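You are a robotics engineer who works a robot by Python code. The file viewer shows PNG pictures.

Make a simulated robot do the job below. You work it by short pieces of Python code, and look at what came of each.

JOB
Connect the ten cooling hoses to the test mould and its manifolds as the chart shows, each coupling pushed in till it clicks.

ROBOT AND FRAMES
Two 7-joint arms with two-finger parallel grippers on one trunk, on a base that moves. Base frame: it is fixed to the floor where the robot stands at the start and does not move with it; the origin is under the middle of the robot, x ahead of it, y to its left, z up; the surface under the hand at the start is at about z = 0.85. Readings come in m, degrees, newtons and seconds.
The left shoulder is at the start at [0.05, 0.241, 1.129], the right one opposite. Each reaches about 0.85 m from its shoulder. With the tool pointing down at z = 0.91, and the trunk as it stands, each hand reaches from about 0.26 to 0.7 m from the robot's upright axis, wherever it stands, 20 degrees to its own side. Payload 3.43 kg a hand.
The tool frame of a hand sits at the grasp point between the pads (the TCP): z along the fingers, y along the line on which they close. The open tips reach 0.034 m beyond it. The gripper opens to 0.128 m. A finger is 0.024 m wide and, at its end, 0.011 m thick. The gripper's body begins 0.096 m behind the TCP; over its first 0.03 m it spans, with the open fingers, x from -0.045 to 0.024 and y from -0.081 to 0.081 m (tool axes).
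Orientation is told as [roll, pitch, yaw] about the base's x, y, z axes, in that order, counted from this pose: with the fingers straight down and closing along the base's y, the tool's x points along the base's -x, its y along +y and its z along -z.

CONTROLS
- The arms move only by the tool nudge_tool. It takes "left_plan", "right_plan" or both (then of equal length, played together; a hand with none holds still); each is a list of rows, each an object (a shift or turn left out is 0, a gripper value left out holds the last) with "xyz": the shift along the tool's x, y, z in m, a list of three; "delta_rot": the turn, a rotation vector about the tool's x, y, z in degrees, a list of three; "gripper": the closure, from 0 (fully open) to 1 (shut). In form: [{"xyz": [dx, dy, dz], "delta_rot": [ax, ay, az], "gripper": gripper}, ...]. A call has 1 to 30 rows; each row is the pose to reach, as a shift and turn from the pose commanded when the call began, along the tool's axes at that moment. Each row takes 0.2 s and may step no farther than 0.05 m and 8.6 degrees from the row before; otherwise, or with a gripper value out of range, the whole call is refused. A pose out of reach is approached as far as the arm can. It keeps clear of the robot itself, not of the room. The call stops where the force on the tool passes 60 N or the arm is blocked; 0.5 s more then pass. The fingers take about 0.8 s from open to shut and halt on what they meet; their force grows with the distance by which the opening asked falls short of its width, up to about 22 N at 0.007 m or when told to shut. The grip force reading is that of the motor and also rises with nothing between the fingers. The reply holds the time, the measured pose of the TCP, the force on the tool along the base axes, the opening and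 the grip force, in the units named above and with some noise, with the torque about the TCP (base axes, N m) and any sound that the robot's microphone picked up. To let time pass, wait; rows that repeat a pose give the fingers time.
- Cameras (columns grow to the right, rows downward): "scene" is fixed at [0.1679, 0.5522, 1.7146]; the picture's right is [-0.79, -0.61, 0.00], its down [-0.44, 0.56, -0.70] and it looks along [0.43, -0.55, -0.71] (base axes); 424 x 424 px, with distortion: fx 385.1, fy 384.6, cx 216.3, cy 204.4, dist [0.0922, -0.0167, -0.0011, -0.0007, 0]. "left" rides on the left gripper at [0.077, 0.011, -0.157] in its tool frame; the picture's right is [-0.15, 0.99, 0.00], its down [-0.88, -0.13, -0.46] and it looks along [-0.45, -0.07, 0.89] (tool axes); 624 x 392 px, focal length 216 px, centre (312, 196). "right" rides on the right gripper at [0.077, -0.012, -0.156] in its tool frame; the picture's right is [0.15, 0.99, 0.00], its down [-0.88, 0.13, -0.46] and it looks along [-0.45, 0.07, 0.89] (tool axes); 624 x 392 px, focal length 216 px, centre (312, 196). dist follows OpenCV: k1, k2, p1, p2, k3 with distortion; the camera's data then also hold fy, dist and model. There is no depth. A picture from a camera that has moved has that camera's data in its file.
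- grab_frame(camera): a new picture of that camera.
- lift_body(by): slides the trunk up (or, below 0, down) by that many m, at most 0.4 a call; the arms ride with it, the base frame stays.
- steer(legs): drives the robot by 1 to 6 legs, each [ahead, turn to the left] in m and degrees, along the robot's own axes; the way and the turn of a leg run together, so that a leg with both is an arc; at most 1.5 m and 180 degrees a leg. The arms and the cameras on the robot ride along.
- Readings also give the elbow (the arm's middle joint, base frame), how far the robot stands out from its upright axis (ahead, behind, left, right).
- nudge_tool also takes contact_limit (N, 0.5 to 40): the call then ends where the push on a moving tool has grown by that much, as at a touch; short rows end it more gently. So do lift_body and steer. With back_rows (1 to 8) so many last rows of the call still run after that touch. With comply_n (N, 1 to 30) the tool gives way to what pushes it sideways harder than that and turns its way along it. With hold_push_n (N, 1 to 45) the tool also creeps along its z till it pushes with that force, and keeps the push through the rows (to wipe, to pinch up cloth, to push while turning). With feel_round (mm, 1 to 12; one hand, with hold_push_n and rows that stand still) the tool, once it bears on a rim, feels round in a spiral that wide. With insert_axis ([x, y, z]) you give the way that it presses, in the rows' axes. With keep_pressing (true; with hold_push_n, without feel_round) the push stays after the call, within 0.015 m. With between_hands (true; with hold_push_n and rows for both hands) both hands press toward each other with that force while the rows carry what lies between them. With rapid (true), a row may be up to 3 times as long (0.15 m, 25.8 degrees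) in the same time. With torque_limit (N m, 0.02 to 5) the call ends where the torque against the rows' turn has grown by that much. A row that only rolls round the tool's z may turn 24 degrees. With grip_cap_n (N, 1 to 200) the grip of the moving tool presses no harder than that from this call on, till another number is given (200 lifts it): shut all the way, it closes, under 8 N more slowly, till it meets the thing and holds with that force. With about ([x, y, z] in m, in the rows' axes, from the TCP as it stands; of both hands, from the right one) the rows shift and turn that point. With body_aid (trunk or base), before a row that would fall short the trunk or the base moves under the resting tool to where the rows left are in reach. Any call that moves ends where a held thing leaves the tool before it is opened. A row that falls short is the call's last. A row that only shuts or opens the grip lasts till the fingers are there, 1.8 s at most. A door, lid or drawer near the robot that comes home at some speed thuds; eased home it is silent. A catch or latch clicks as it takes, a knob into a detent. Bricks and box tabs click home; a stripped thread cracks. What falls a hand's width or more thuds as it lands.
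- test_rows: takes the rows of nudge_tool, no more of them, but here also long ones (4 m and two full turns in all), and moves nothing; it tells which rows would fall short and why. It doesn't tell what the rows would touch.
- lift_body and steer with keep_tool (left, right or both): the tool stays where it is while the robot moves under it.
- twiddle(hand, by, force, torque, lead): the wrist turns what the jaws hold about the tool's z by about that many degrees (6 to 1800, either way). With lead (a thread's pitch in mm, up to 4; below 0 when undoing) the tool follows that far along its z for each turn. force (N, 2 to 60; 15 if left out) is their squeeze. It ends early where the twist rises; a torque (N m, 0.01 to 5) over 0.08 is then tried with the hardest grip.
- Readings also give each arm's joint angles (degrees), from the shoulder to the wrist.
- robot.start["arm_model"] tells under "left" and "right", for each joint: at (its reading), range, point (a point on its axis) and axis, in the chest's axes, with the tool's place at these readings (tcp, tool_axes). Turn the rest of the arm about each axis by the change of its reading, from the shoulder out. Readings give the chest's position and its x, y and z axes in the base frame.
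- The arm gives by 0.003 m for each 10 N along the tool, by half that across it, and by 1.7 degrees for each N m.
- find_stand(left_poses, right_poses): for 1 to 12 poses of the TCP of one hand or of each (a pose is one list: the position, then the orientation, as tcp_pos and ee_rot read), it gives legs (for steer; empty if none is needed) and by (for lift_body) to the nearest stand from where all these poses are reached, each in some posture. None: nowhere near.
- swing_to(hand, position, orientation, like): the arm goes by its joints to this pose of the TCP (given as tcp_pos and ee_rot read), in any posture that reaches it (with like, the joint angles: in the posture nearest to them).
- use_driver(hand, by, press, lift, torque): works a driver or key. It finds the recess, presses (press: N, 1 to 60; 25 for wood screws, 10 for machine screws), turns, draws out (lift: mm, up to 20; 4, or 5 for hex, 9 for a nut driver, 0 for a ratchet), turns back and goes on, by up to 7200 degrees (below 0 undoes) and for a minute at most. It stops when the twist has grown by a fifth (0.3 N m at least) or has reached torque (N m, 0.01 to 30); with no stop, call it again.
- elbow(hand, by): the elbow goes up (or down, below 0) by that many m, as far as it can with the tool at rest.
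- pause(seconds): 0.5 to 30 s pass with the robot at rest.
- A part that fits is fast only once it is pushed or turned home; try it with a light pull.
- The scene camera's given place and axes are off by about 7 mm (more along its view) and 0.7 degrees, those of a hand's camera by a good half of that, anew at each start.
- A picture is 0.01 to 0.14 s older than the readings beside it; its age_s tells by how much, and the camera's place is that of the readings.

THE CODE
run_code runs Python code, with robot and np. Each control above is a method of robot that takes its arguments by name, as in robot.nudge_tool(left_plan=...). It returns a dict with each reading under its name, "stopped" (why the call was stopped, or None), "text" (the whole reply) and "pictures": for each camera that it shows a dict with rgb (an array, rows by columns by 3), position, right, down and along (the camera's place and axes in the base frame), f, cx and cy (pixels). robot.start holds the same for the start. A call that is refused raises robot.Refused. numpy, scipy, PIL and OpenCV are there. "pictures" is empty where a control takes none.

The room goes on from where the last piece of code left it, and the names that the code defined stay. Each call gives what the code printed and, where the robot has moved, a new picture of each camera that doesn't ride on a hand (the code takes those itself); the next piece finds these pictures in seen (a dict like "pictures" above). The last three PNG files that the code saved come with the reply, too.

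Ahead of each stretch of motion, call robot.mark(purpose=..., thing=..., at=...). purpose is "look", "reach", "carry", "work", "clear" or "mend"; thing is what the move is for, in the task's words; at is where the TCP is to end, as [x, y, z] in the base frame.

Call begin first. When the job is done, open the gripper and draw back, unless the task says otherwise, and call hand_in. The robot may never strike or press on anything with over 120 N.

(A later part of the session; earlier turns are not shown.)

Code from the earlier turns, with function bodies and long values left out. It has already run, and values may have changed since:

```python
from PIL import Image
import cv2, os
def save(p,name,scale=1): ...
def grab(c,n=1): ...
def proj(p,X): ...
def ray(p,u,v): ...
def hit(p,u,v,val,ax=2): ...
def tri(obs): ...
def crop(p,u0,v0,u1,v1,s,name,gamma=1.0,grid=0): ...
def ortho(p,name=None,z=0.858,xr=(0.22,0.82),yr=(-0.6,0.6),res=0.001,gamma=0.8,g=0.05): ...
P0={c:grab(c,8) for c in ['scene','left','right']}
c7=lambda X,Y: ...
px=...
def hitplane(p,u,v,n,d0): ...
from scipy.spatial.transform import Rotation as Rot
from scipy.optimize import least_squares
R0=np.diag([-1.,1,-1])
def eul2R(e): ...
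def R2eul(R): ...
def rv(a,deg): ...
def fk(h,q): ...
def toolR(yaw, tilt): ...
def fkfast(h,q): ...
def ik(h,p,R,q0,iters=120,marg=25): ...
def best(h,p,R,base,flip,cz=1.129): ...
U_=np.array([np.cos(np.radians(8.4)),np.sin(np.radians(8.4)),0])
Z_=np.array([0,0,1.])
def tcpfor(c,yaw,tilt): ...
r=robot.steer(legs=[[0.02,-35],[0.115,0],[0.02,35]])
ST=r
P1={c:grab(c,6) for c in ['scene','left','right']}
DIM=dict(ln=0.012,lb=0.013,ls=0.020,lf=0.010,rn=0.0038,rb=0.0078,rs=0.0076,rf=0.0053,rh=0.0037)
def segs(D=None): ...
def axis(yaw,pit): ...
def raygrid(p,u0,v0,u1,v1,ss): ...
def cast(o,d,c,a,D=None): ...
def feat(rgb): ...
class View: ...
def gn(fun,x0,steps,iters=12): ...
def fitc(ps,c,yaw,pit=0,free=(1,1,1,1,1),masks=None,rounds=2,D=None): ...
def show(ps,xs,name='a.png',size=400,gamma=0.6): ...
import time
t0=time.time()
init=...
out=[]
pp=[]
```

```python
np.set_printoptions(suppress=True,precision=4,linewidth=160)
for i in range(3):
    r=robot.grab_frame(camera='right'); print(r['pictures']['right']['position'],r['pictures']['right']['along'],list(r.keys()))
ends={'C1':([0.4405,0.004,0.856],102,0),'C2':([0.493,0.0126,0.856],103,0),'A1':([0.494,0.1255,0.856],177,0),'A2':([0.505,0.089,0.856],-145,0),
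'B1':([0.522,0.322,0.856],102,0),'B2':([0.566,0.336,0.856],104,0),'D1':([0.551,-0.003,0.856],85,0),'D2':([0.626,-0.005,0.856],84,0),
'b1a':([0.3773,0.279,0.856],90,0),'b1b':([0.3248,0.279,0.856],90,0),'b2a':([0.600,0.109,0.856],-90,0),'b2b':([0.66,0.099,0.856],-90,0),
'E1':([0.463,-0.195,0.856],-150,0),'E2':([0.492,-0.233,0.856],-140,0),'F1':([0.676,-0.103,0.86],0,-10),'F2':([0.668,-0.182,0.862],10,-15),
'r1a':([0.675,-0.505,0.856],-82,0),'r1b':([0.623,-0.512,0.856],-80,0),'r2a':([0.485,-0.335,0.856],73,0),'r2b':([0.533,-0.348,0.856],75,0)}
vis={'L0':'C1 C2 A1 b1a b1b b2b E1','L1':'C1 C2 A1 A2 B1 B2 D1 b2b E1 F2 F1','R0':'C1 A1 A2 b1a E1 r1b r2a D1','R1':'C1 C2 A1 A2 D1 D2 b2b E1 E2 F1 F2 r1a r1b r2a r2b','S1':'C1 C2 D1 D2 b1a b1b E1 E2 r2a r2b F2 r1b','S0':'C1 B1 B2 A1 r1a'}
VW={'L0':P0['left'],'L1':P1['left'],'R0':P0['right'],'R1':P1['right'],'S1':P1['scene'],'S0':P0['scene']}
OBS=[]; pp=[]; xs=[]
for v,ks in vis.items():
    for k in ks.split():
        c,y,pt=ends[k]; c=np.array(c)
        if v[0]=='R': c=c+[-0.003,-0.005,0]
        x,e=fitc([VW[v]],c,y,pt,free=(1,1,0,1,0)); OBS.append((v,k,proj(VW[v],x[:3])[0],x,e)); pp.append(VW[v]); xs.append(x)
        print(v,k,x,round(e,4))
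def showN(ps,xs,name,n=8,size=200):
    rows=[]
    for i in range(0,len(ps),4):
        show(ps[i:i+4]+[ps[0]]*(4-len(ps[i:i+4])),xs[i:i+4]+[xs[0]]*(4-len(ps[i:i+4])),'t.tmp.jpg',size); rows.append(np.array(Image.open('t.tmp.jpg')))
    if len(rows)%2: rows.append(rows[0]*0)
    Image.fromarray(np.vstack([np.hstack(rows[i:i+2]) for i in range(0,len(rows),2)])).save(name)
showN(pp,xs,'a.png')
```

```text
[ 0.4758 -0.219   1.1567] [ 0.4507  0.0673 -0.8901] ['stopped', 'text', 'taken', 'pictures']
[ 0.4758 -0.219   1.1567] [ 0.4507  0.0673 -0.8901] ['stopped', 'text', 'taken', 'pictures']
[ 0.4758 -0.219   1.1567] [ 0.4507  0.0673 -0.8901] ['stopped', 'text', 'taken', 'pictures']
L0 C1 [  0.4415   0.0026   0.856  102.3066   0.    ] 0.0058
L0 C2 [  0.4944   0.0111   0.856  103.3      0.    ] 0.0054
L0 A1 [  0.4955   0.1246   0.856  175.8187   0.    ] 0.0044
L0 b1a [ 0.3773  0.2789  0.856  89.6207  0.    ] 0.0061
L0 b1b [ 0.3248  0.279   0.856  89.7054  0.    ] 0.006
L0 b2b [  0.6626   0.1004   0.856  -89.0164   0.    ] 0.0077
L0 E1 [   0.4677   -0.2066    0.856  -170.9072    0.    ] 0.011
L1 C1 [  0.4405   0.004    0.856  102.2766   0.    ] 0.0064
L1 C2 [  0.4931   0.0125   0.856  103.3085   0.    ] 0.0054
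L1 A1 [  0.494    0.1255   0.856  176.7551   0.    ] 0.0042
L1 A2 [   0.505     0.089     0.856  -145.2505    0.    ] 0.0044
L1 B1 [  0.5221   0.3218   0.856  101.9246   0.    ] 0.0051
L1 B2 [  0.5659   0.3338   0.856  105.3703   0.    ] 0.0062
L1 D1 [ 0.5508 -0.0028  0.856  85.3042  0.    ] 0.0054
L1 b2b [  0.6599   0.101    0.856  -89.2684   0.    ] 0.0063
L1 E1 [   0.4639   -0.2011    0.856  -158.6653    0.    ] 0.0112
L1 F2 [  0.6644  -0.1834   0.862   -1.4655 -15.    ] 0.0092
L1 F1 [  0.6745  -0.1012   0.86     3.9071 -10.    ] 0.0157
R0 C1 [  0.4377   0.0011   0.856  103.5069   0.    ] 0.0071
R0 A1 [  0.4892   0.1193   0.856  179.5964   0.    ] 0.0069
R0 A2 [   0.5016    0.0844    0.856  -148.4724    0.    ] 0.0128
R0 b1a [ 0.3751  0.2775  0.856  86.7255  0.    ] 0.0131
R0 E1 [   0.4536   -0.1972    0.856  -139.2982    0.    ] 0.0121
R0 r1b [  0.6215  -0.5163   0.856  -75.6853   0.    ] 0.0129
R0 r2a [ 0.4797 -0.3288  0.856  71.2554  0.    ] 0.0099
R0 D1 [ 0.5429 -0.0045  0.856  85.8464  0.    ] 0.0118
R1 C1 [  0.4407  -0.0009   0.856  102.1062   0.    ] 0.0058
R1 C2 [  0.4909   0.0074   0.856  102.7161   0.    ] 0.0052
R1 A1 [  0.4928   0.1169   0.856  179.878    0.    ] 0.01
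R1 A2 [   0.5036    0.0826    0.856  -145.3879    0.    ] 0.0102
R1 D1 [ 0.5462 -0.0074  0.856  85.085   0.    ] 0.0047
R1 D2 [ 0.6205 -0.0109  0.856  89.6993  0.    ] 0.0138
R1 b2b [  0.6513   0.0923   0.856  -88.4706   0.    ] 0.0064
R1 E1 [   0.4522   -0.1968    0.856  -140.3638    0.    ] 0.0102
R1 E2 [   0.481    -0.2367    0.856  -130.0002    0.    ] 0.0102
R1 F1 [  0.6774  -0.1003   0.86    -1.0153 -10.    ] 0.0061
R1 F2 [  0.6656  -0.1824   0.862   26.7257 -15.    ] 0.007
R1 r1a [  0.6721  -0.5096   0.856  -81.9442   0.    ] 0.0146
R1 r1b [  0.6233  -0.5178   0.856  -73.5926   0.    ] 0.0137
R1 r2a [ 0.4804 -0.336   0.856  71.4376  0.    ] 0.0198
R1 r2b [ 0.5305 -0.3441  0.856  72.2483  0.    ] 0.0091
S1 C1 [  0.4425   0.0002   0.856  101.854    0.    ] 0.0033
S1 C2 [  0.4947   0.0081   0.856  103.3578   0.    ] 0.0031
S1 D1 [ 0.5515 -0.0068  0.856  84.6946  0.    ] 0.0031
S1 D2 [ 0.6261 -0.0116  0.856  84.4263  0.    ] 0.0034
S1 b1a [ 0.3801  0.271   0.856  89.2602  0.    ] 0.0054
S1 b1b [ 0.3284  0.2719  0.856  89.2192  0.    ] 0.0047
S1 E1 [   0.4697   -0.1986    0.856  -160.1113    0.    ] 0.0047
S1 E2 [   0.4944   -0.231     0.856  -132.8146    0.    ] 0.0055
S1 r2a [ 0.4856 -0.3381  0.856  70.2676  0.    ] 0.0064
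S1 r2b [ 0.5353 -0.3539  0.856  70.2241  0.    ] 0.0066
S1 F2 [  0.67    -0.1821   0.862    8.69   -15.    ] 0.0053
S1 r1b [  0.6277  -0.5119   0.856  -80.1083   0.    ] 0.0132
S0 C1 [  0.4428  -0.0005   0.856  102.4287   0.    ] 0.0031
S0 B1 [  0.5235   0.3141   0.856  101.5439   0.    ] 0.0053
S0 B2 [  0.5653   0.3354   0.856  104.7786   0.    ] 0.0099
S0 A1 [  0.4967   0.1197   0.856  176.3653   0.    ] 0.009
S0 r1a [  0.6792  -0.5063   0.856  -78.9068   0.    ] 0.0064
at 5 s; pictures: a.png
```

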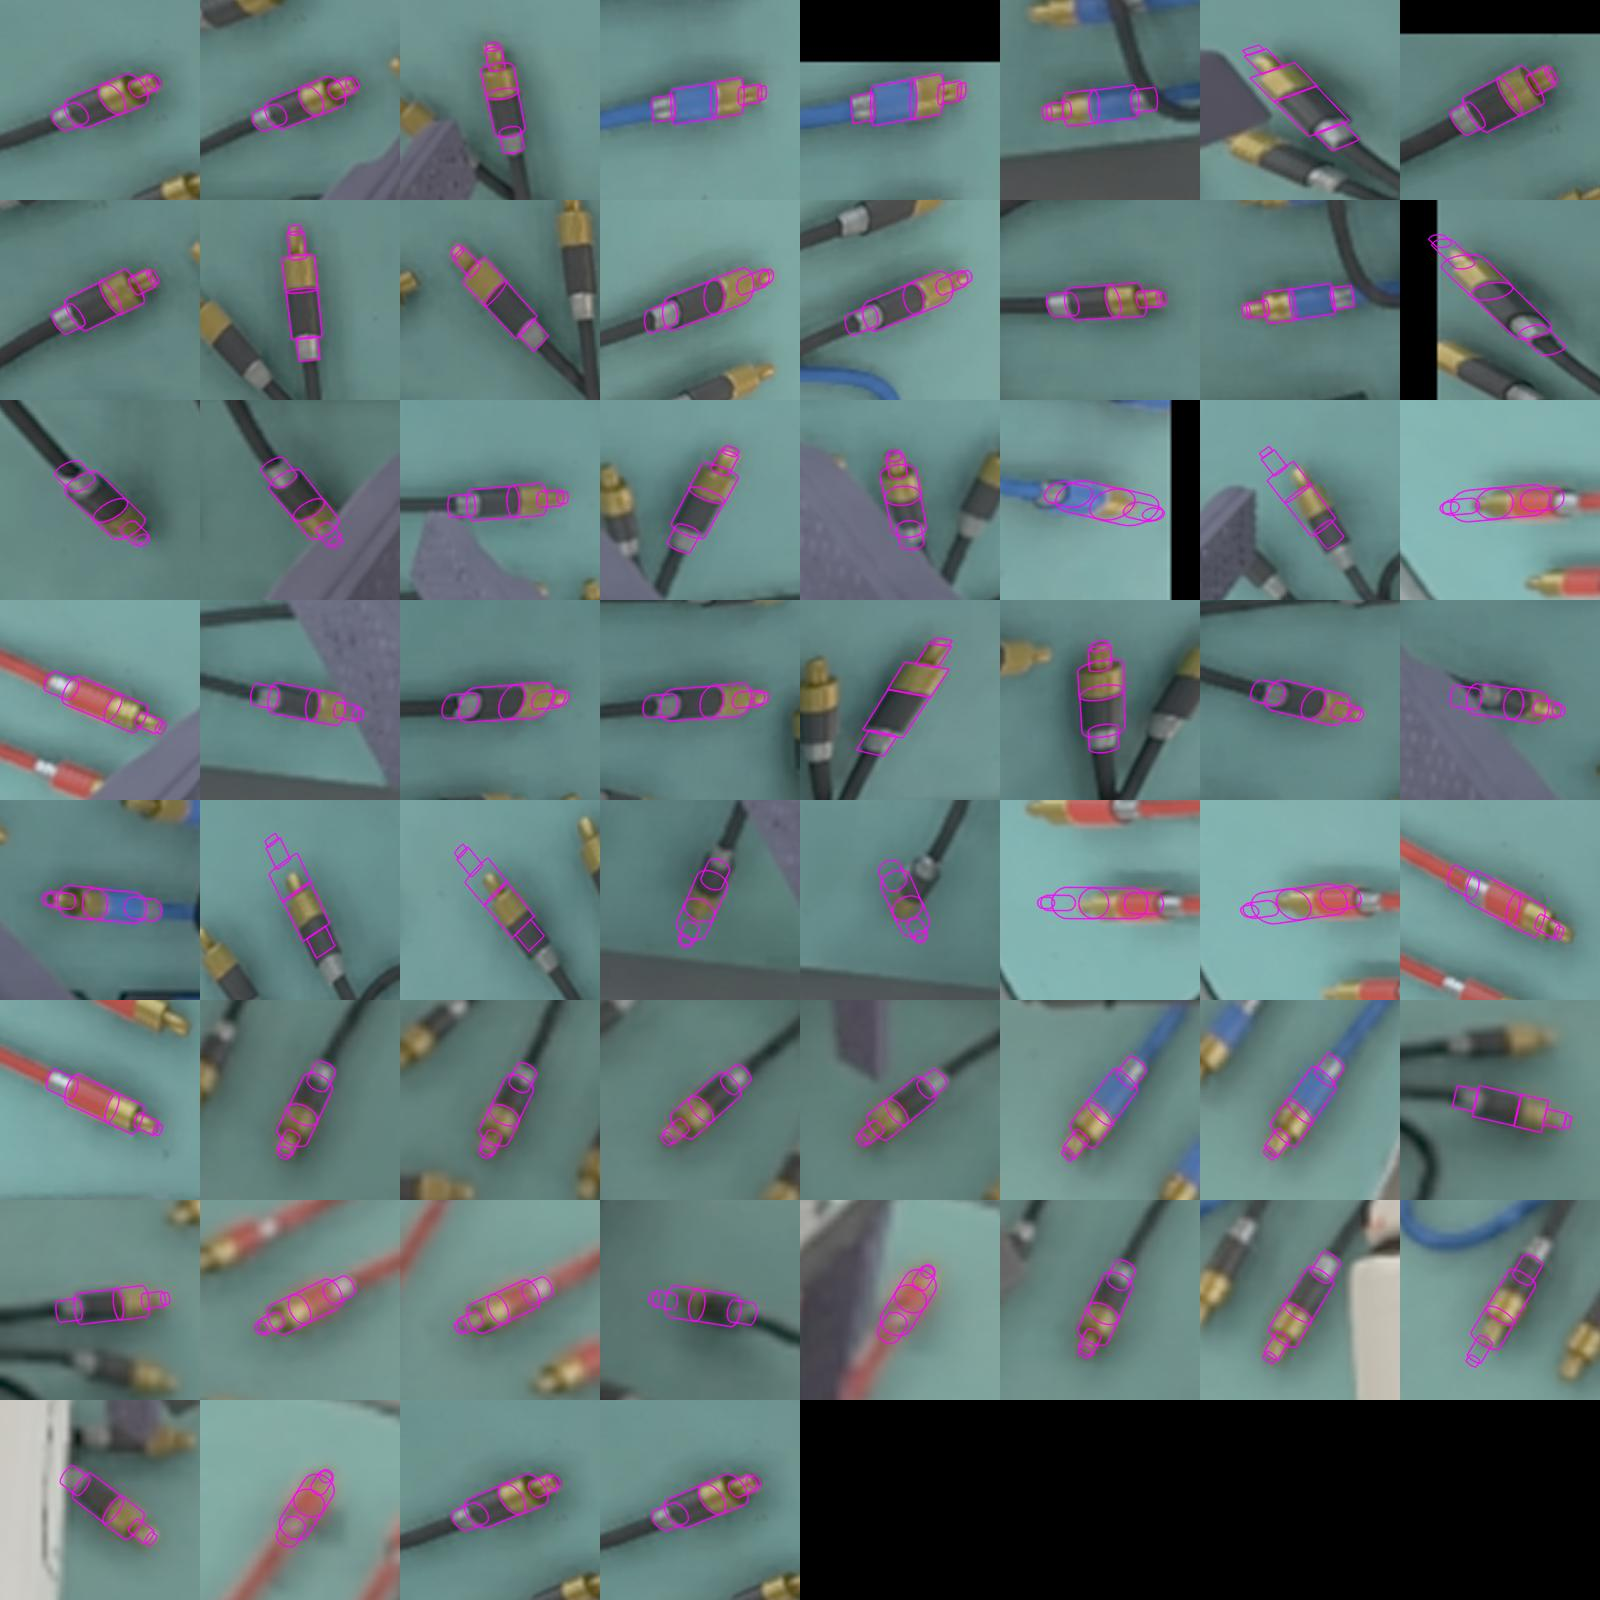

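```python
def coarse(p,c,yaw,pit,ra=0.02,rl=0.008,mask=None):
    a=axis(yaw,pit); l=axis(yaw+90,0); z=(c-p['position'])@p['along']
    v=View(p,c,a,ss=1,pad=int(max(ra,rl)*p['f']/z*0.8)+3,mask=mask); F=v.F[v.m]; bg=np.median(F,0); bs=None
    for da in np.arange(-ra,ra+1e-6,0.003):
        for dl in np.arange(-rl,rl+1e-6,0.004):
            cc=c+da*a+dl*l; A=v.alpha(cc,a)[v.m]
            col=np.linalg.solve(A.T@A+1e-3*np.eye(5),A.T@F); r=F-A@col; e=(r*r).sum()
            if col[0,0]-col[0,1]<0.6 or col[2,2]<col[1,2]: e*=1.5
            if bs is None or e<bs[0]: bs=(e,cc)
    return bs[1]
# socket: brass ring with dark hole on a plane of normal U_
SK=dict(ro=0.0095,ri=0.004)
def fitsock(p,X,n=None,freeR=False,mask=None):
    n=U_ if n is None else n; t=np.array([-n[1],n[0],0]); X=np.array(X,float); x=np.array([0,0,SK['ro'],SK['ri']])
    for rnd in range(2):
        Xc=X+x[0]*t+x[1]*Z_; th=np.linspace(0,6.28,20)
        uv=proj(p,Xc+0.016*(np.cos(th)[:,None]*t+np.sin(th)[:,None]*Z_)); H,W=p['rgb'].shape[:2]
        u0,v0=np.maximum(uv.min(0).astype(int)-2,0); u1,v1=np.minimum(uv.max(0).astype(int)+3,[W,H]); ss=4
        gx,gy=raygrid(p,u0,v0,u1,v1,ss); d=p['along']+gx[...,None]*p['right']+gy[...,None]*p['down']
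        Q=p['position']+d*(((X-p['position'])@n)/(d@n))[...,None]-X; qa=Q@t; qb=Q[...,2]; F=feat(p['rgb'][v0:v1,u0:u1]); h,w=F.shape[:2]
        dn=lambda m:m.reshape(h,ss,w,ss).mean((1,3))
        m=(dn(np.hypot(qa-x[0],qb-x[1]))<(0.0155 if rnd==0 else 0.0135))&(dn(qb-x[1])<0.0115)
        if mask is not None: m&=mask[v0:v1,u0:u1]
        def f(y):
            if not freeR: y=np.r_[y,x[2:]]
            r=np.hypot(qa-y[0],qb-y[1]); a0=dn(np.clip((y[3]-r)/3e-4+.5,0,1)); a1=dn(np.clip((y[2]-r)/3e-4+.5,0,1))
            A=cv2.GaussianBlur(np.stack([a0,a1-a0,1-a1],-1),(0,0),0.7)[m]
            col=np.linalg.solve(A.T@A+1e-6*np.eye(3),A.T@F[m]); rr=F[m]-A@col
            return (rr/np.sqrt(1+(rr*rr).sum(1)/0.35**2)[:,None]).ravel()
        k=4 if freeR else 2
        y,e=gn(f,x[:k],np.full(k,3e-4)); x[:k]=y
    Xc=X+x[0]*t+x[1]*Z_
    return Xc,proj(p,Xc)[0],e,x[2:]
OBS=[]; pp=[]; xs=[]
for v,ks in vis.items():
    for k in ks.split():
        if k[0] in 'EF' or (v,k) in [('R0','A2'),('R0','D1'),('R1','D2'),('S1','r1b'),('L0','b2b')]: continue
        c,y,pt=ends[k]; c=coarse(VW[v],np.array(c),y,pt)
        x,e=fitc([VW[v]],c,y,pt,free=(1,1,0,1,0)); OBS.append((v,k,proj(VW[v],x[:3])[0],0.5 if v[0]!='S' else 0.35)); pp.append(VW[v]); xs.append(x)
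showN(pp,xs,'a.png')
def addsock(v,k,u,w,freeR=False):
    d0=0.7305 if not str(k).startswith('IN') else 0.7305
    X=hitplane(VW[v],u,w,U_,d0); Xc,uv,e,rr=fitsock(VW[v],X,freeR=freeR); print(v,k,Xc,uv.round(1),round(e,4),rr); OBS.append((v,'s%s'%k,uv,0.3))
for k,q in px.items(): addsock('S0',k,*c7(*q))
for k,q in {9:(279,254.5),10:(253.5,260),11:(228.5,266),'INB':(368,233),16:(116.5,294),8:(73,339),'OUTB':(52,307.5)}.items(): addsock('L1',k,*q,freeR=k in (9,10,'INB'))
for k,q in {'INB':(540,281),'INA':(589,322.5)}.items(): addsock('R1',k,*q,freeR=True)
addsock('L0','OUTB',61,356)
```

```text
S0 1 [0.7303 0.055  0.977 ] [164.3 200.6] 0.0027 [0.0095 0.004 ]
S0 2 [0.7362 0.0151 0.9769] [172.7 191.7] 0.0022 [0.0095 0.004 ]
S0 3 [ 0.7422 -0.0254  0.9768] [180.8 183. ] 0.0025 [0.0095 0.004 ]
S0 4 [ 0.748  -0.0651  0.9776] [188.3 174.6] 0.0025 [0.0095 0.004 ]
S0 5 [ 0.7539 -0.1046  0.9777] [195.5 166.9] 0.0012 [0.0095 0.004 ]
S0 6 [ 0.7599 -0.1453  0.9781] [202.7 159.1] 0.0027 [0.0095 0.004 ]
S0 7 [ 0.7658 -0.1851  0.9777] [209.3 152. ] 0.0012 [0.0095 0.004 ]
S0 8 [ 0.7717 -0.225   0.9779] [215.8 145. ] 0.0022 [0.0095 0.004 ]
S0 9 [0.7303 0.0551 0.9078] [166.7 217.9] 0.0028 [0.0095 0.004 ]
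S0 10 [0.7362 0.0153 0.9079] [174.6 208.9] 0.0023 [0.0095 0.004 ]
S0 11 [ 0.7421 -0.0248  0.9076] [182.2 200.4] 0.0025 [0.0095 0.004 ]
S0 12 [ 0.748  -0.0648  0.9071] [189.5 192.3] 0.0023 [0.0095 0.004 ]
S0 13 [ 0.7539 -0.1048  0.9075] [196.5 184.3] 0.0025 [0.0095 0.004 ]
S0 14 [ 0.7598 -0.1445  0.9082] [203.1 176.6] 0.0022 [0.0095 0.004 ]
S0 15 [ 0.7656 -0.1841  0.9085] [209.5 169.4] 0.002 [0.0095 0.004 ]
S0 16 [ 0.7716 -0.2247  0.9086] [215.7 162.2] 0.0018 [0.0095 0.004 ]
S0 INA [0.7111 0.1848 0.9771] [134. 233.] 0.0055 [0.0095 0.004 ]
S0 INB [0.7111 0.1849 0.9081] [138.  250.1] 0.004 [0.0095 0.004 ]
S0 OUTA [ 0.791  -0.3563  0.9782] [235.2 123.9] 0.0024 [0.0095 0.004 ]
S0 OUTB [ 0.7909 -0.3551  0.9094] [234.3 141. ] 0.003 [0.0095 0.004 ]
L1 9 [0.7289 0.0643 0.9119] [278.9 254.5] 0.0045 [0.0114 0.0033]
L1 10 [0.7349 0.0239 0.9122] [253.3 260.5] 0.005 [0.0112 0.0035]
L1 11 [ 0.7409 -0.0165  0.9125] [228.5 266.5] 0.007 [0.0095 0.004 ]
L1 INB [0.7096 0.1954 0.9113] [367.8 233.4] 0.0059 [0.0108 0.0033]
L1 16 [ 0.7707 -0.2186  0.9137] [115.9 293.2] 0.0062 [0.0095 0.004 ]
L1 8 [ 0.7707 -0.2183  0.9852] [ 73.1 338.6] 0.0046 [0.0095 0.004 ]
L1 OUTB [ 0.7902 -0.351   0.9143] [ 50.8 308.7] 0.0058 [0.0095 0.004 ]
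R1 INB [0.7086 0.2021 0.8994] [539.8 281.1] 0.0067 [0.0106 0.0043]
R1 INA [0.7085 0.2027 0.9704] [588.3 322.5] 0.0055 [0.0105 0.0048]
L0 OUTB [ 0.7898 -0.3481  0.9175] [ 60.8 355.9] 0.008 [0.0095 0.004 ]
at 5 s; pictures: a.png
```

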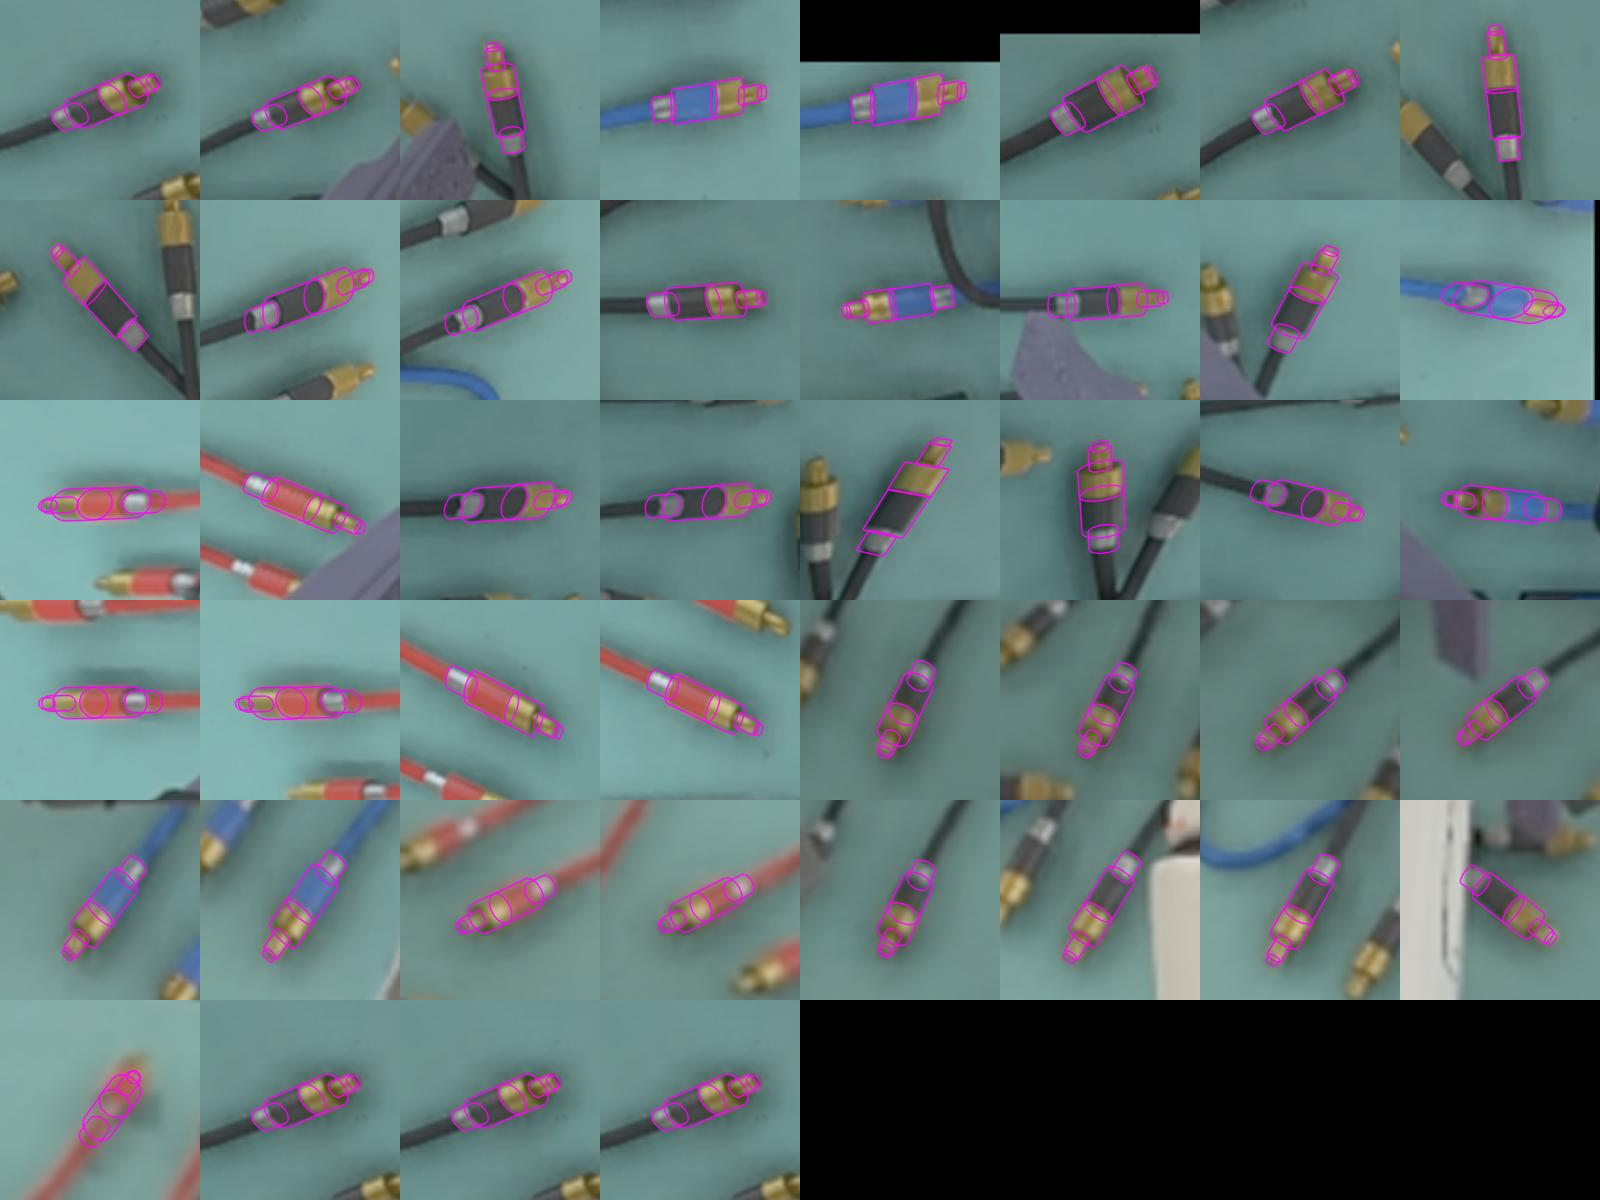

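```python
SK['ro']=0.011
OBS=[o for o in OBS if (o[0],o[1]) not in [('S0','r1a'),('R0','b1a')]]
CAL={'left':np.zeros(6),'right':np.zeros(6),'scene':np.zeros(6)}
CN={'L':'left','R':'right','S':'scene'}
def corr(p,cam,d=None):
    d=CAL[cam] if d is None else d
    Rc=np.stack([p['right'],p['down'],p['along']],1); q=dict(p)
    q['position']=np.array(p['position'])+Rc@d[:3]*1e-3; Rn=Rc@Rot.from_rotvec(np.radians(d[3:])).as_matrix()
    q['right'],q['down'],q['along']=Rn.T; return q
# grid: x,y of port 9 ; z lower; angle; pitch; row gap; IN du,dv ; OUT du,dv
G=np.array([730.,60,910,8.4,40,70,0,130,0,130])
def sock(k,g=None):
    g=G if g is None else g; a=np.radians(g[3]); u=np.array([np.cos(a),np.sin(a),0]); v=np.array([-u[1],u[0],0]); o=g[:3].copy(); k=str(k)
    if k.startswith('IN'): X=o+g[6]*u+g[7]*v+(k[-1]=='A')*g[5]*Z_
    elif k.startswith('OUT'): X=o+g[8]*u-(7*g[4]+g[9])*v+(k[-1]=='A')*g[5]*Z_
    else: n=int(k); X=o-((n-1)%8)*g[4]*v+(n<=8)*g[5]*Z_
    return X*1e-3
EXTRA=[]
def BA(verbose=True,zt=(857.8,3)):
    global G,PTS
    ks=sorted({o[1] for o in OBS if o[1][0]!='s'}); 
    x0=np.r_[CAL['left'],CAL['right'],CAL['scene'],G,857,np.concatenate([np.array(ends[k][0][:2])*1e3 for k in ks])]
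    def f(x,show=False):
        cal={'left':x[:6],'right':x[6:12],'scene':x[12:18]}; g=x[18:28]; cv={v:corr(VW[v],CN[v[0]],cal[CN[v[0]]]) for v in {o[0] for o in OBS}}; r=[]
        for v,k,uv,sg in OBS:
            X=sock(k[1:],g) if k[0]=='s' else np.r_[x[29+2*ks.index(k):31+2*ks.index(k)],x[28]]*1e-3
            e=proj(cv[v],X)[0]-uv; r+=list(e/sg)
            if show and np.abs(e).max()>2*sg: print(v,k,e.round(2))
        pr=np.r_[x[:3]/2.5,x[3:6]/0.25,x[6:9]/2.5,x[9:12]/0.25,x[12:15]/[4,4,8],x[15:18]/0.4,(x[28]-zt[0])/zt[1],(g[4]-40)/0.05,(g[5]-70)/0.3,g[6]/1,g[8]/1,(g[7]-g[9])/1]
        ex=[e(cal,g) for e in EXTRA]
        return np.r_[r,pr,np.concatenate(ex) if ex else []]
    s=least_squares(f,x0,loss='soft_l1',f_scale=2); x=s.x; f(x,verbose)
    CAL['left'],CAL['right'],CAL['scene']=x[:6],x[6:12],x[12:18]; G=x[18:28]
    sd=np.sqrt(np.diag(np.linalg.inv(s.jac.T@s.jac)))
    PTS={k:np.r_[x[29+2*i:31+2*i],x[28]]*1e-3 for i,k in enumerate(ks)}
    print('cost',round(s.cost,1),len(s.fun)); print({k:v.round(2) for k,v in CAL.items()}); print('G',G.round(2),'zc',x[28].round(2)); print('sd',sd[:29].round(2))
BA(); print(PTS)
```

```text
cost 16.9 162
{'left': array([-0.29, -1.76,  3.29,  0.31,  0.25,  0.1 ]), 'right': array([ 0.09,  2.58, -5.16, -0.03,  0.25,  0.16]), 'scene': array([ 0.02, -0.96, -6.88, -0.4 , -0.14, -0.09])}
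G [723.3   67.04 911.94   8.45  40.01  69.96   0.15 130.    -0.17 130.71] zc 855.07
sd [1.79 1.9  2.1  0.14 0.12 0.09 1.82 2.04 2.18 0.16 0.13 0.11 2.67 2.67 2.73 0.13 0.13 0.11 2.14 1.84 2.06 0.13 0.05 0.22 0.51 0.53 0.56 0.71 1.99]
{'A1': array([0.4929, 0.1274, 0.8551]), 'A2': array([0.5038, 0.0914, 0.8551]), 'B1': array([0.5204, 0.3221, 0.8551]), 'B2': array([0.5641, 0.3337, 0.8551]), 'C1': array([0.4397, 0.0068, 0.8551]), 'C2': array([0.4916, 0.0154, 0.8551]), 'D1': array([0.5486, 0.0003, 0.8551]), 'D2': array([ 0.6227, -0.0028,  0.8551]), 'b1a': array([0.3759, 0.2793, 0.8551]), 'b1b': array([0.3238, 0.2796, 0.8551]), 'b2b': array([0.6565, 0.1027, 0.8551]), 'r1a': array([ 0.674 , -0.4961,  0.8551]), 'r1b': array([ 0.6236, -0.5047,  0.8551]), 'r2a': array([ 0.4825, -0.3293,  0.8551]), 'r2b': array([ 0.5315, -0.3449,  0.8551])}
at 5 s; pictures: none, as the robot has not moved
```

```python
U_=axis(G[3],0); V_=axis(G[3]+90,0)
cv={v:corr(VW[v],CN[v[0]]) for v in VW}
def from2(obs_tip,obs_fer):
    t,e1=tri(obs_tip); f,e2=tri(obs_fer); a=(t-f); L=np.linalg.norm(a); a/=L
    return f+0.015*a,np.degrees(np.arctan2(a[1],a[0])),np.degrees(np.arcsin(a[2])),L,e1,e2
pp=[];xs=[]
for k,(tl,fl,tr,fr) in {'F2':((137,229),(121,215.5),(317,224),(324,211)),'F1':((187,231),(172,212),(362,236),(368.7,219.5)),'E1':((7,61.5),(36,91),(327,52.5),(343.5,89.5)),'E2':((-6,94),(34,118),(289,74.5),(312,107))}.items():
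    c,y,pt,L,e1,e2=from2([(cv['L1'],*tl),(cv['R1'],*tr)],[(cv['L1'],*fl),(cv['R1'],*fr)])
    x,e=fitc([cv['L1'],cv['R1'],cv['S1']],c,y,pt); print(k,c,round(y),round(pt),round(L,3),'->',x,e); ends[k]=(x[:3],x[3],x[4])
    pp+=[cv['L1'],cv['R1'],cv['S1'],cv['S0']]; xs+=[x]*4
show(pp,xs,size=300)
for k in ['INB',9,10,11,12,13,14,15,16,'OUTB']: print(k,sock(k))
```

```text
F2 [ 0.6628 -0.1742  0.8616] -8 -23 0.04 -> [  0.6587  -0.1731   0.8637 -10.495  -22.8535] 0.006327718107052723
F1 [ 0.6717 -0.095   0.8595] 2 -13 0.044 -> [  0.6689  -0.0952   0.86     1.1229 -13.3728] 0.010555159461346103
E1 [ 0.4622 -0.1869  0.8634] -144 -16 0.046 -> [   0.4644   -0.185     0.8636 -143.1951  -17.6151] 0.006277155744489137
E2 [ 0.4897 -0.2243  0.8573] -134 -5 0.047 -> [   0.4916   -0.2231    0.8574 -133.8743   -0.4849] 0.006938062100155617
INB [0.7043 0.1957 0.9119]
9 [0.7233 0.067  0.9119]
10 [0.7292 0.0275 0.9119]
11 [ 0.7351 -0.0121  0.9119]
12 [ 0.7409 -0.0517  0.9119]
13 [ 0.7468 -0.0913  0.9119]
14 [ 0.7527 -0.1309  0.9119]
15 [ 0.7586 -0.1704  0.9119]
16 [ 0.7645 -0.21    0.9119]
OUTB [ 0.7835 -0.3393  0.9119]
at 5 s; pictures: a.png
```

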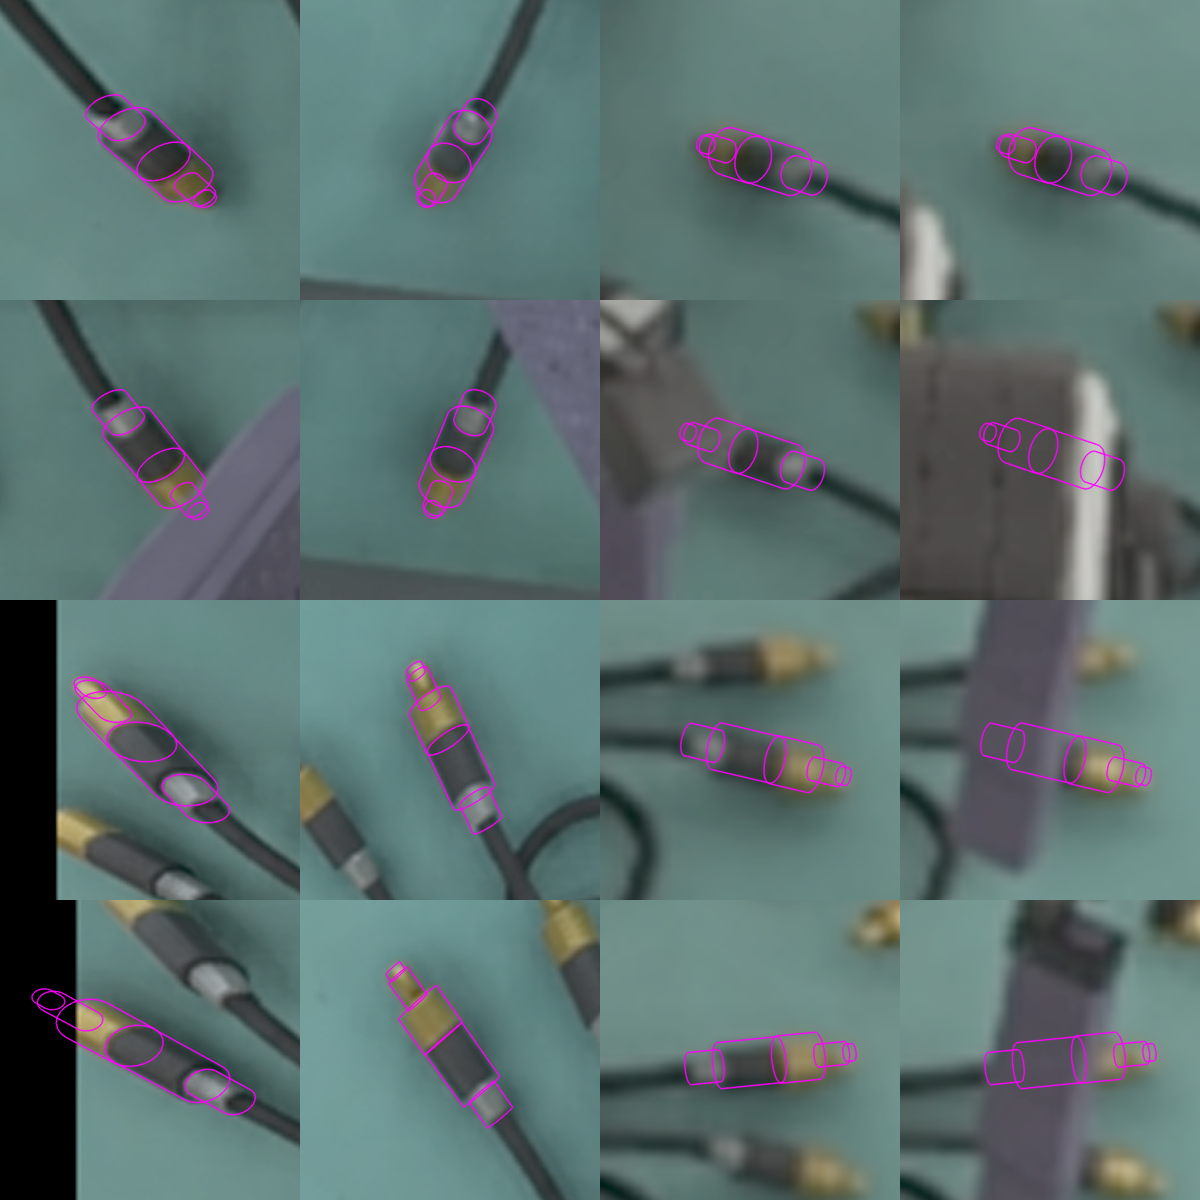

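```python
MT={'left':(np.array([0.077,0.011,-0.157]),),'right':(np.array([0.077,-0.012,-0.156]),)}
# nominal mount from readings + camera data
MOUNT={}
for h,vs in {'left':[(robot.start,P0['left']),(ST,P1['left'])],'right':[(robot.start,P0['right']),(ST,P1['right'])]}.items():
    ts=[];Rs=[]
    for rd,p in vs:
        R=eul2R(rd[h+'_ee_rot']); t=np.array(rd[h+'_tcp_pos']); ts.append(R.T@(p['position']-t)); Rs.append(R.T@np.stack([p['right'],p['down'],p['along']],1))
    print(h,ts,Rs[0],Rs[1])
def planeview(p,o,e1,e2,r1,r2,res,gamma=0.6):
    a=np.arange(r1[0],r1[1],res); b=np.arange(r2[0],r2[1],res); A,B=np.meshgrid(a,b)
    Q=o+A[...,None]*e1+B[...,None]*e2; uv=proj(p,Q.reshape(-1,3)).reshape(A.shape+(2,)).astype(np.float32)
    im=cv2.remap(p['rgb'],uv[...,0],uv[...,1],cv2.INTER_CUBIC); im=np.ascontiguousarray((255*(im/255.)**gamma).astype(np.uint8))
    return im
def gridon(im,r1,r2,res,g=0.01):
    ov=im.copy()
    for x in np.arange(np.ceil(r1[0]/g-1e-9)*g,r1[1],g):
        c=int(round((x-r1[0])/res)); cv2.line(ov,(c,0),(c,im.shape[0]),(255,255,255),1); cv2.putText(im,'%d'%round(x*1e3),(c+1,10),0,0.35,(255,255,0),1)
    for y in np.arange(np.ceil(r2[0]/g-1e-9)*g,r2[1],g):
        c=int(round((y-r2[0])/res)); cv2.line(ov,(0,c),(im.shape[1],c),(255,255,255),1); cv2.putText(im,'%d'%round(y*1e3),(1,c-1),0,0.35,(255,255,0),1)
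    return cv2.addWeighted(im,0.8,ov,0.2,0)
T=[]
for h,v in (('left','L1'),('right','R1')):
    R=eul2R(ST[h+'_ee_rot']); t=np.array(ST[h+'_tcp_pos'])
    for sy in (-1,1):
        T.append(gridon(planeview(cv[v],t+sy*0.064*R[:,1],R[:,0],R[:,2],(-0.03,0.03),(-0.09,0.05),0.0002),(-0.03,0.03),(-0.09,0.05),0.0002))
R=eul2R(ST['right_ee_rot']); t=np.array(ST['right_tcp_pos'])
T.append(gridon(planeview(cv['L1'],t+0.075*R[:,1],R[:,0],R[:,2],(-0.03,0.03),(-0.09,0.05),0.0002),(-0.03,0.03),(-0.09,0.05),0.0002))
Image.fromarray(np.hstack(T)).save('a.png')
T=[]
for h,v in (('left','L1'),('right','R1')):
    R=eul2R(ST[h+'_ee_rot']); t=np.array(ST[h+'_tcp_pos'])
    T.append(gridon(planeview(cv[v],t+0.012*R[:,0],R[:,1],R[:,2],(-0.11,0.11),(-0.10,0.05),0.0002),(-0.11,0.11),(-0.10,0.05),0.0002))
Image.fromarray(np.vstack(T)).save('b.png')
```

```text
left [array([ 0.0764,  0.0115, -0.1572]), array([ 0.0761,  0.011 , -0.1567])] [[-0.1447 -0.8807 -0.4508]
 [ 0.9895 -0.1294 -0.0649]
 [-0.0012 -0.4556  0.8902]] [[-0.1451 -0.8812 -0.45  ]
 [ 0.9895 -0.1286 -0.0671]
 [ 0.0014 -0.455   0.8905]]
right [array([ 0.076 , -0.0114, -0.1567]), array([ 0.0759, -0.0119, -0.1569])] [[ 0.147  -0.8815 -0.4486]
 [ 0.9891  0.1311  0.0666]
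 [ 0.0001 -0.4537  0.8912]] [[ 0.1455 -0.8815 -0.4493]
 [ 0.9894  0.1294  0.0665]
 [-0.0006 -0.4542  0.8909]]
at 5 s; pictures: a.png, b.png
```

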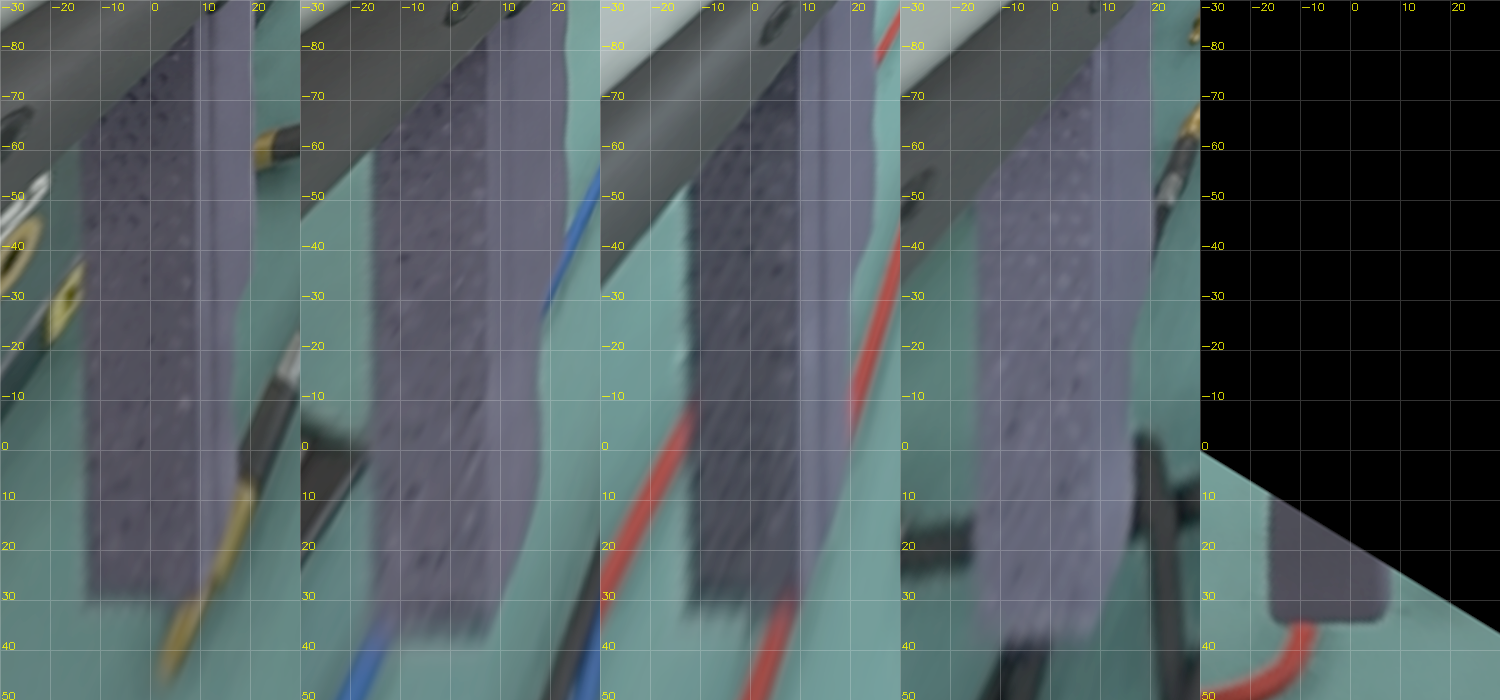

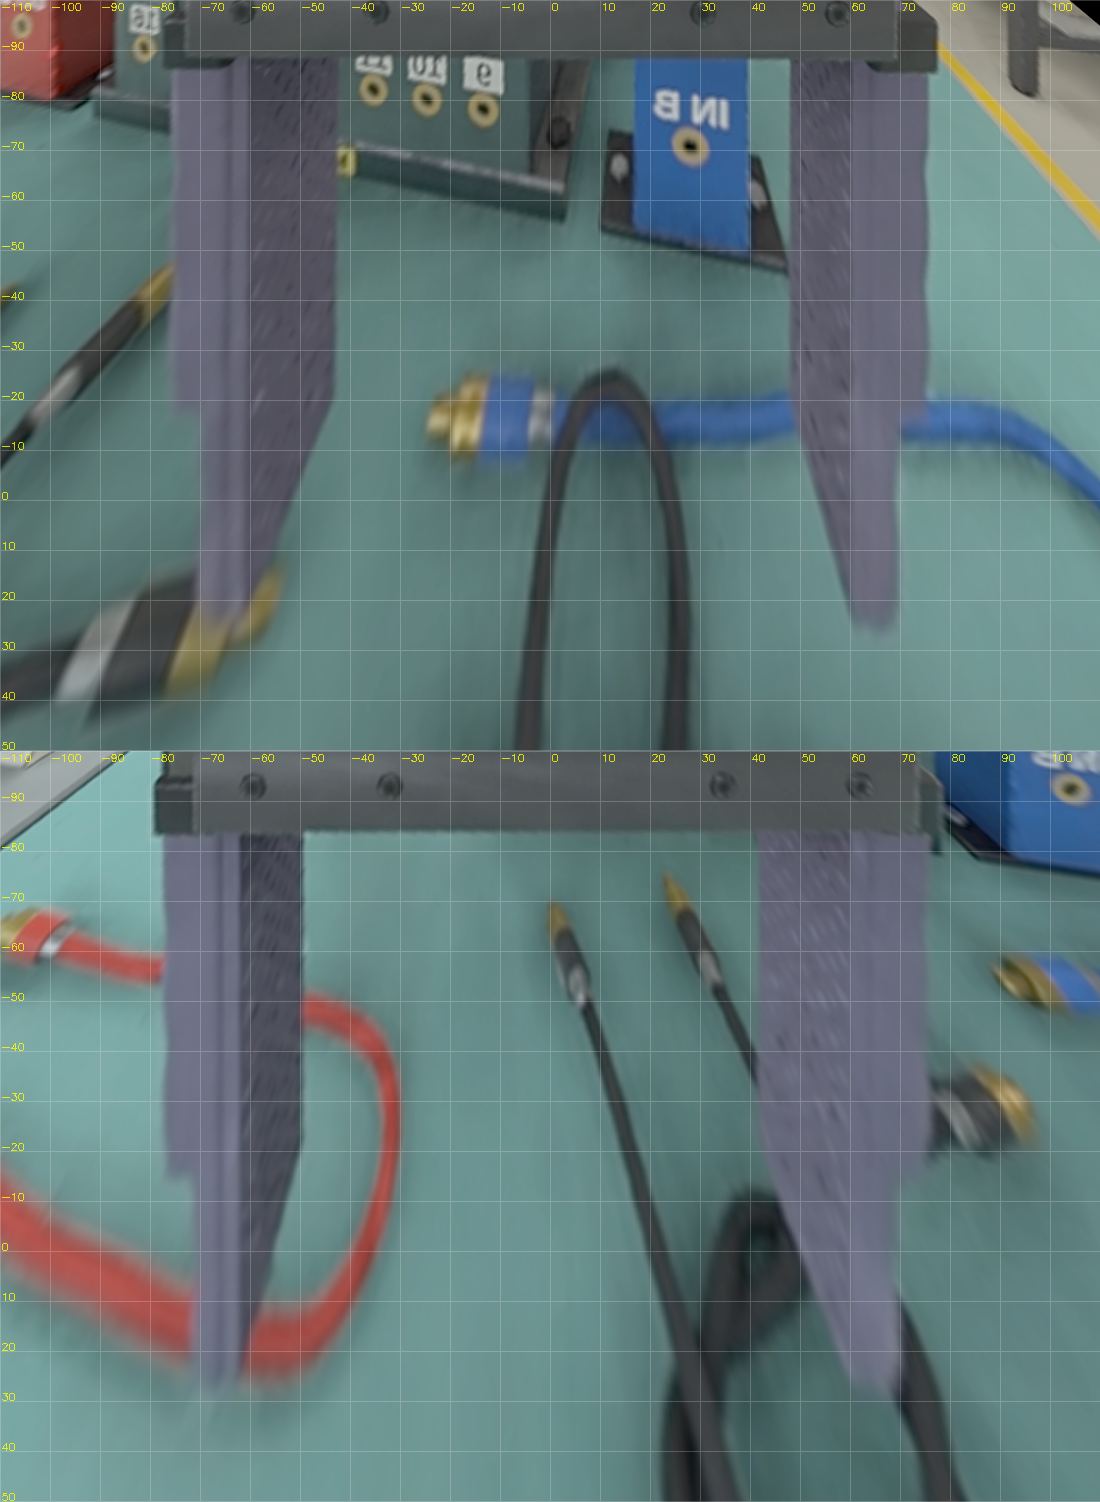

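```python
from scipy.interpolate import PchipInterpolator, CubicSpline
def orth(M):
    U,_,Vt=np.linalg.svd(M); return U@Vt
Rm=orth(np.array([[-0.1457,-0.8812,-0.4497],[0.9893,-0.1298,-0.0662],[0,-0.4546,0.8907]]))
MOUNT={'left':(np.array([0.0765,0.0114,-0.1567]),Rm),'right':(np.array([0.0765,-0.0115,-0.1567]),orth(np.diag([1,-1,1.])@Rm@np.diag([-1,1,1.])))}
def pose_of(p,h):
    t,Rm=MOUNT[h]; R=orth(np.stack([p['right'],p['down'],p['along']],1))@Rm.T
    return np.array(p['position'])-R@t,R
def cur(h): return pose_of(robot.grab_frame(camera=h)['pictures'][h],h)
YAW={'left':0.,'right':0.}
def ytr(R,near):
    e=Rot.from_matrix(R@R0.T).as_euler('xyz',degrees=True); y=e[2]+360*round((near-e[2])/360); return np.array([y,-e[1],e[0]])
def Rof(a): return Rot.from_euler('xyz',[a[2],-a[1],a[0]],degrees=True).as_matrix()@R0
def clo(gap): return float(np.clip(1-gap/0.128,0,1))
GRIP={'left':0.,'right':0.}
def mkpath(h,wps,v=0.04,w=7.5,n=None,ease=True):
    # wps: list of (tcp, (yaw,tilt[,roll]), closure or None); smooth path from the present pose
    t0,Rc=cur(h); a0=ytr(Rc,YAW[h]); K=[np.r_[t0,a0,GRIP[h]]]
    for p,a,g in wps: K.append(np.r_[p,(list(a)+[0])[:3],K[-1][6] if g is None else g])
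    K=np.array(K); d=np.maximum(np.maximum(np.linalg.norm(np.diff(K[:,:3],axis=0),axis=1)/v,np.linalg.norm(np.diff(K[:,3:6],axis=0),axis=1)/w),0.3)
    s=np.r_[0,np.cumsum(d)]; f=PchipInterpolator(s,K); ss=np.linspace(0,s[-1],600); Q=f(ss)
    dd=np.maximum(np.maximum(np.linalg.norm(np.diff(Q[:,:3],axis=0),axis=1)/v,np.linalg.norm(np.diff(Q[:,3:6],axis=0),axis=1)/w),1e-6); L=np.r_[0,np.cumsum(dd)]
    N=n or max(2,int(np.ceil(L[-1]+(1.0 if ease else 0))))
    wt=np.ones(N)
    if ease and N>=3: wt[0]=0.6; wt[-1]=0.4
    u=np.cumsum(wt)/wt.sum()*L[-1]; Q=f(np.interp(u,L,ss))
    rows=[dict(xyz=[float(x) for x in Rc.T@(q[:3]-t0)],delta_rot=[float(x) for x in Rot.from_matrix(Rc.T@Rof(q[3:6])).as_rotvec(degrees=True)],gripper=float(np.clip(q[6],0,1))) for q in Q]
    return rows,Q
def brief(r,hs=('left','right')):
    print('t',r['time'],'stopped:',r['stopped'])
    for h in hs: print(' ',h,np.array(r[h+'_tcp_pos']),r[h+'_ee_rot'],'F',r[h+'_ft_force'],'gap',r[h+'_finger_gap'],r[h+'_finger_force'],'q',r[h+'_joint angles'])
    known=('time','left_','right_','trunk','robot x','stands','chest')
    for l in r['text'].split('\n'):
        if l and (not l.startswith(known) or 'mean' in l): print('  >',l)
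def go(plans,test=True,kw={},**k):
    global ST
    out={h:mkpath(h,w,**k) for h,w in plans.items()}; N=max(len(o[0]) for o in out.values())
    if len(out)>1: out={h:mkpath(h,w,**{**k,'n':N}) for h,w in plans.items()}
    args={h+'_plan':o[0] for h,o in out.items()}
    if test:
        tr=robot.test_rows(**args)
        if test=='only' or 'short' in tr['text'].lower() and 'no row' not in tr['text'].lower():
            print('TEST',N,tr['text']); return None
    r=robot.nudge_tool(**args,**kw); ST=r
    for h,o in out.items():
        GRIP[h]=o[0][-1]['gripper']; YAW[h]=ytr(eul2R(r[h+'_ee_rot']),o[1][-1][3])[0]
    brief(r,list(plans)); return r
ZT=0.848
def grasp_pose(x,tilt,sym=False,clear=0.0015,gx=-0.002,dmax=0.011):
    # x: sleeve middle, yaw, pitch. tilt: lean of the hand at the pick (back along the hose)
    a=(x[3]+180,-tilt) if sym else (x[3],tilt); R=Rof([*a,0]); c=np.array(x[:3])
    for gz in np.arange(0.034-dmax,0.036,0.0001):
        t=c-R@np.array([gx,0,gz]); low=min((t+R@np.array([xx,0,0.034]))[2] for xx in (-0.013,0.009))
        if low>=ZT+clear: break
    return t,a,gz
x=np.r_[ends['F2'][0],ends['F2'][1:]]
t,a,gz=grasp_pose(x,0); print(t,a,gz)
tl,Rl=cur('left')
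go({'right':[(t+[-0.004,0,0.05],a,clo(0.036))],'left':[(tl,ytr(Rl,0),clo(0.036))]},test='only')
```

```text
[ 0.6567 -0.1728  0.8867] (np.float64(-10.495022413043044), 0) 0.023000000000000003
TEST 5 every row is in reach
at 5 s; pictures: scene
```

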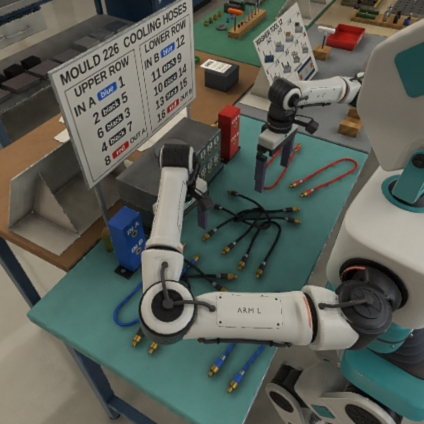

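```python
def go(plans,test=True,kw={},**k):
    global ST
    out={h:mkpath(h,w,**k) for h,w in plans.items()}; N=max(len(o[0]) for o in out.values())
    if len(out)>1: out={h:mkpath(h,w,**{**k,'n':N}) for h,w in plans.items()}
    args={h+'_plan':o[0] for h,o in out.items()}
    if test:
        tr=robot.test_rows(**args)
        if test=='only': print('TEST',N,tr['text']); return None
        if 'every row is in reach' not in tr['text']: raise RuntimeError(tr['text'])
    r=robot.nudge_tool(**args,**kw); ST=r
    for h,o in out.items():
        GRIP[h]=o[0][-1]['gripper']; YAW[h]=ytr(eul2R(r[h+'_ee_rot']),o[1][-1][3])[0]
    brief(r,list(plans)); return r
robot.mark(purpose="reach",thing="coupling of the black hose for port 15",at=[float(q) for q in t])
r=go({'right':[(t+[-0.004,0,0.05],a,clo(0.036))],'left':[(tl,ytr(Rl,0),clo(0.036))]})
def snap(tag,cams=('left','right'),n=4):
    for c in cams: VW[c[0].upper()+tag]=grab(c,n)
def cam(v): return corr(VW[v],CN[v[0]])
snap('2',('left','right','scene'))
save(VW['R2'],'a.png',2); save(VW['L2'],'b.png',2)
print(cur('right')[0],ytr(cur('right')[1],0))
```

```text
t 6.1 stopped: None
  right [ 0.6531 -0.1737  0.937 ] [0.1, 0.1, -10.7] F [0.0, -0.5, -0.2] gap 0.036 0.1 q [91.2, 21.9, -84.2, 79.7, -89.9, 96.3, -111.4]
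  left [0.5927 0.1349 0.9996] [0.0, 0.0, 0.0] F [-0.2, 0.1, 0.0] gap 0.0363 0.1 q [97.7, 44.2, -81.0, 99.2, -82.1, 103.2, -123.7]
  > left joints allow a turn about the tool's z of: [40.0, -300.0]
  > right joints allow a turn about the tool's z of: [280.0, -60.0]
[ 0.6522 -0.1735  0.9372] [-10.5123   0.0219   0.1596]
at 6 s; pictures: scene, a.png, b.png
```

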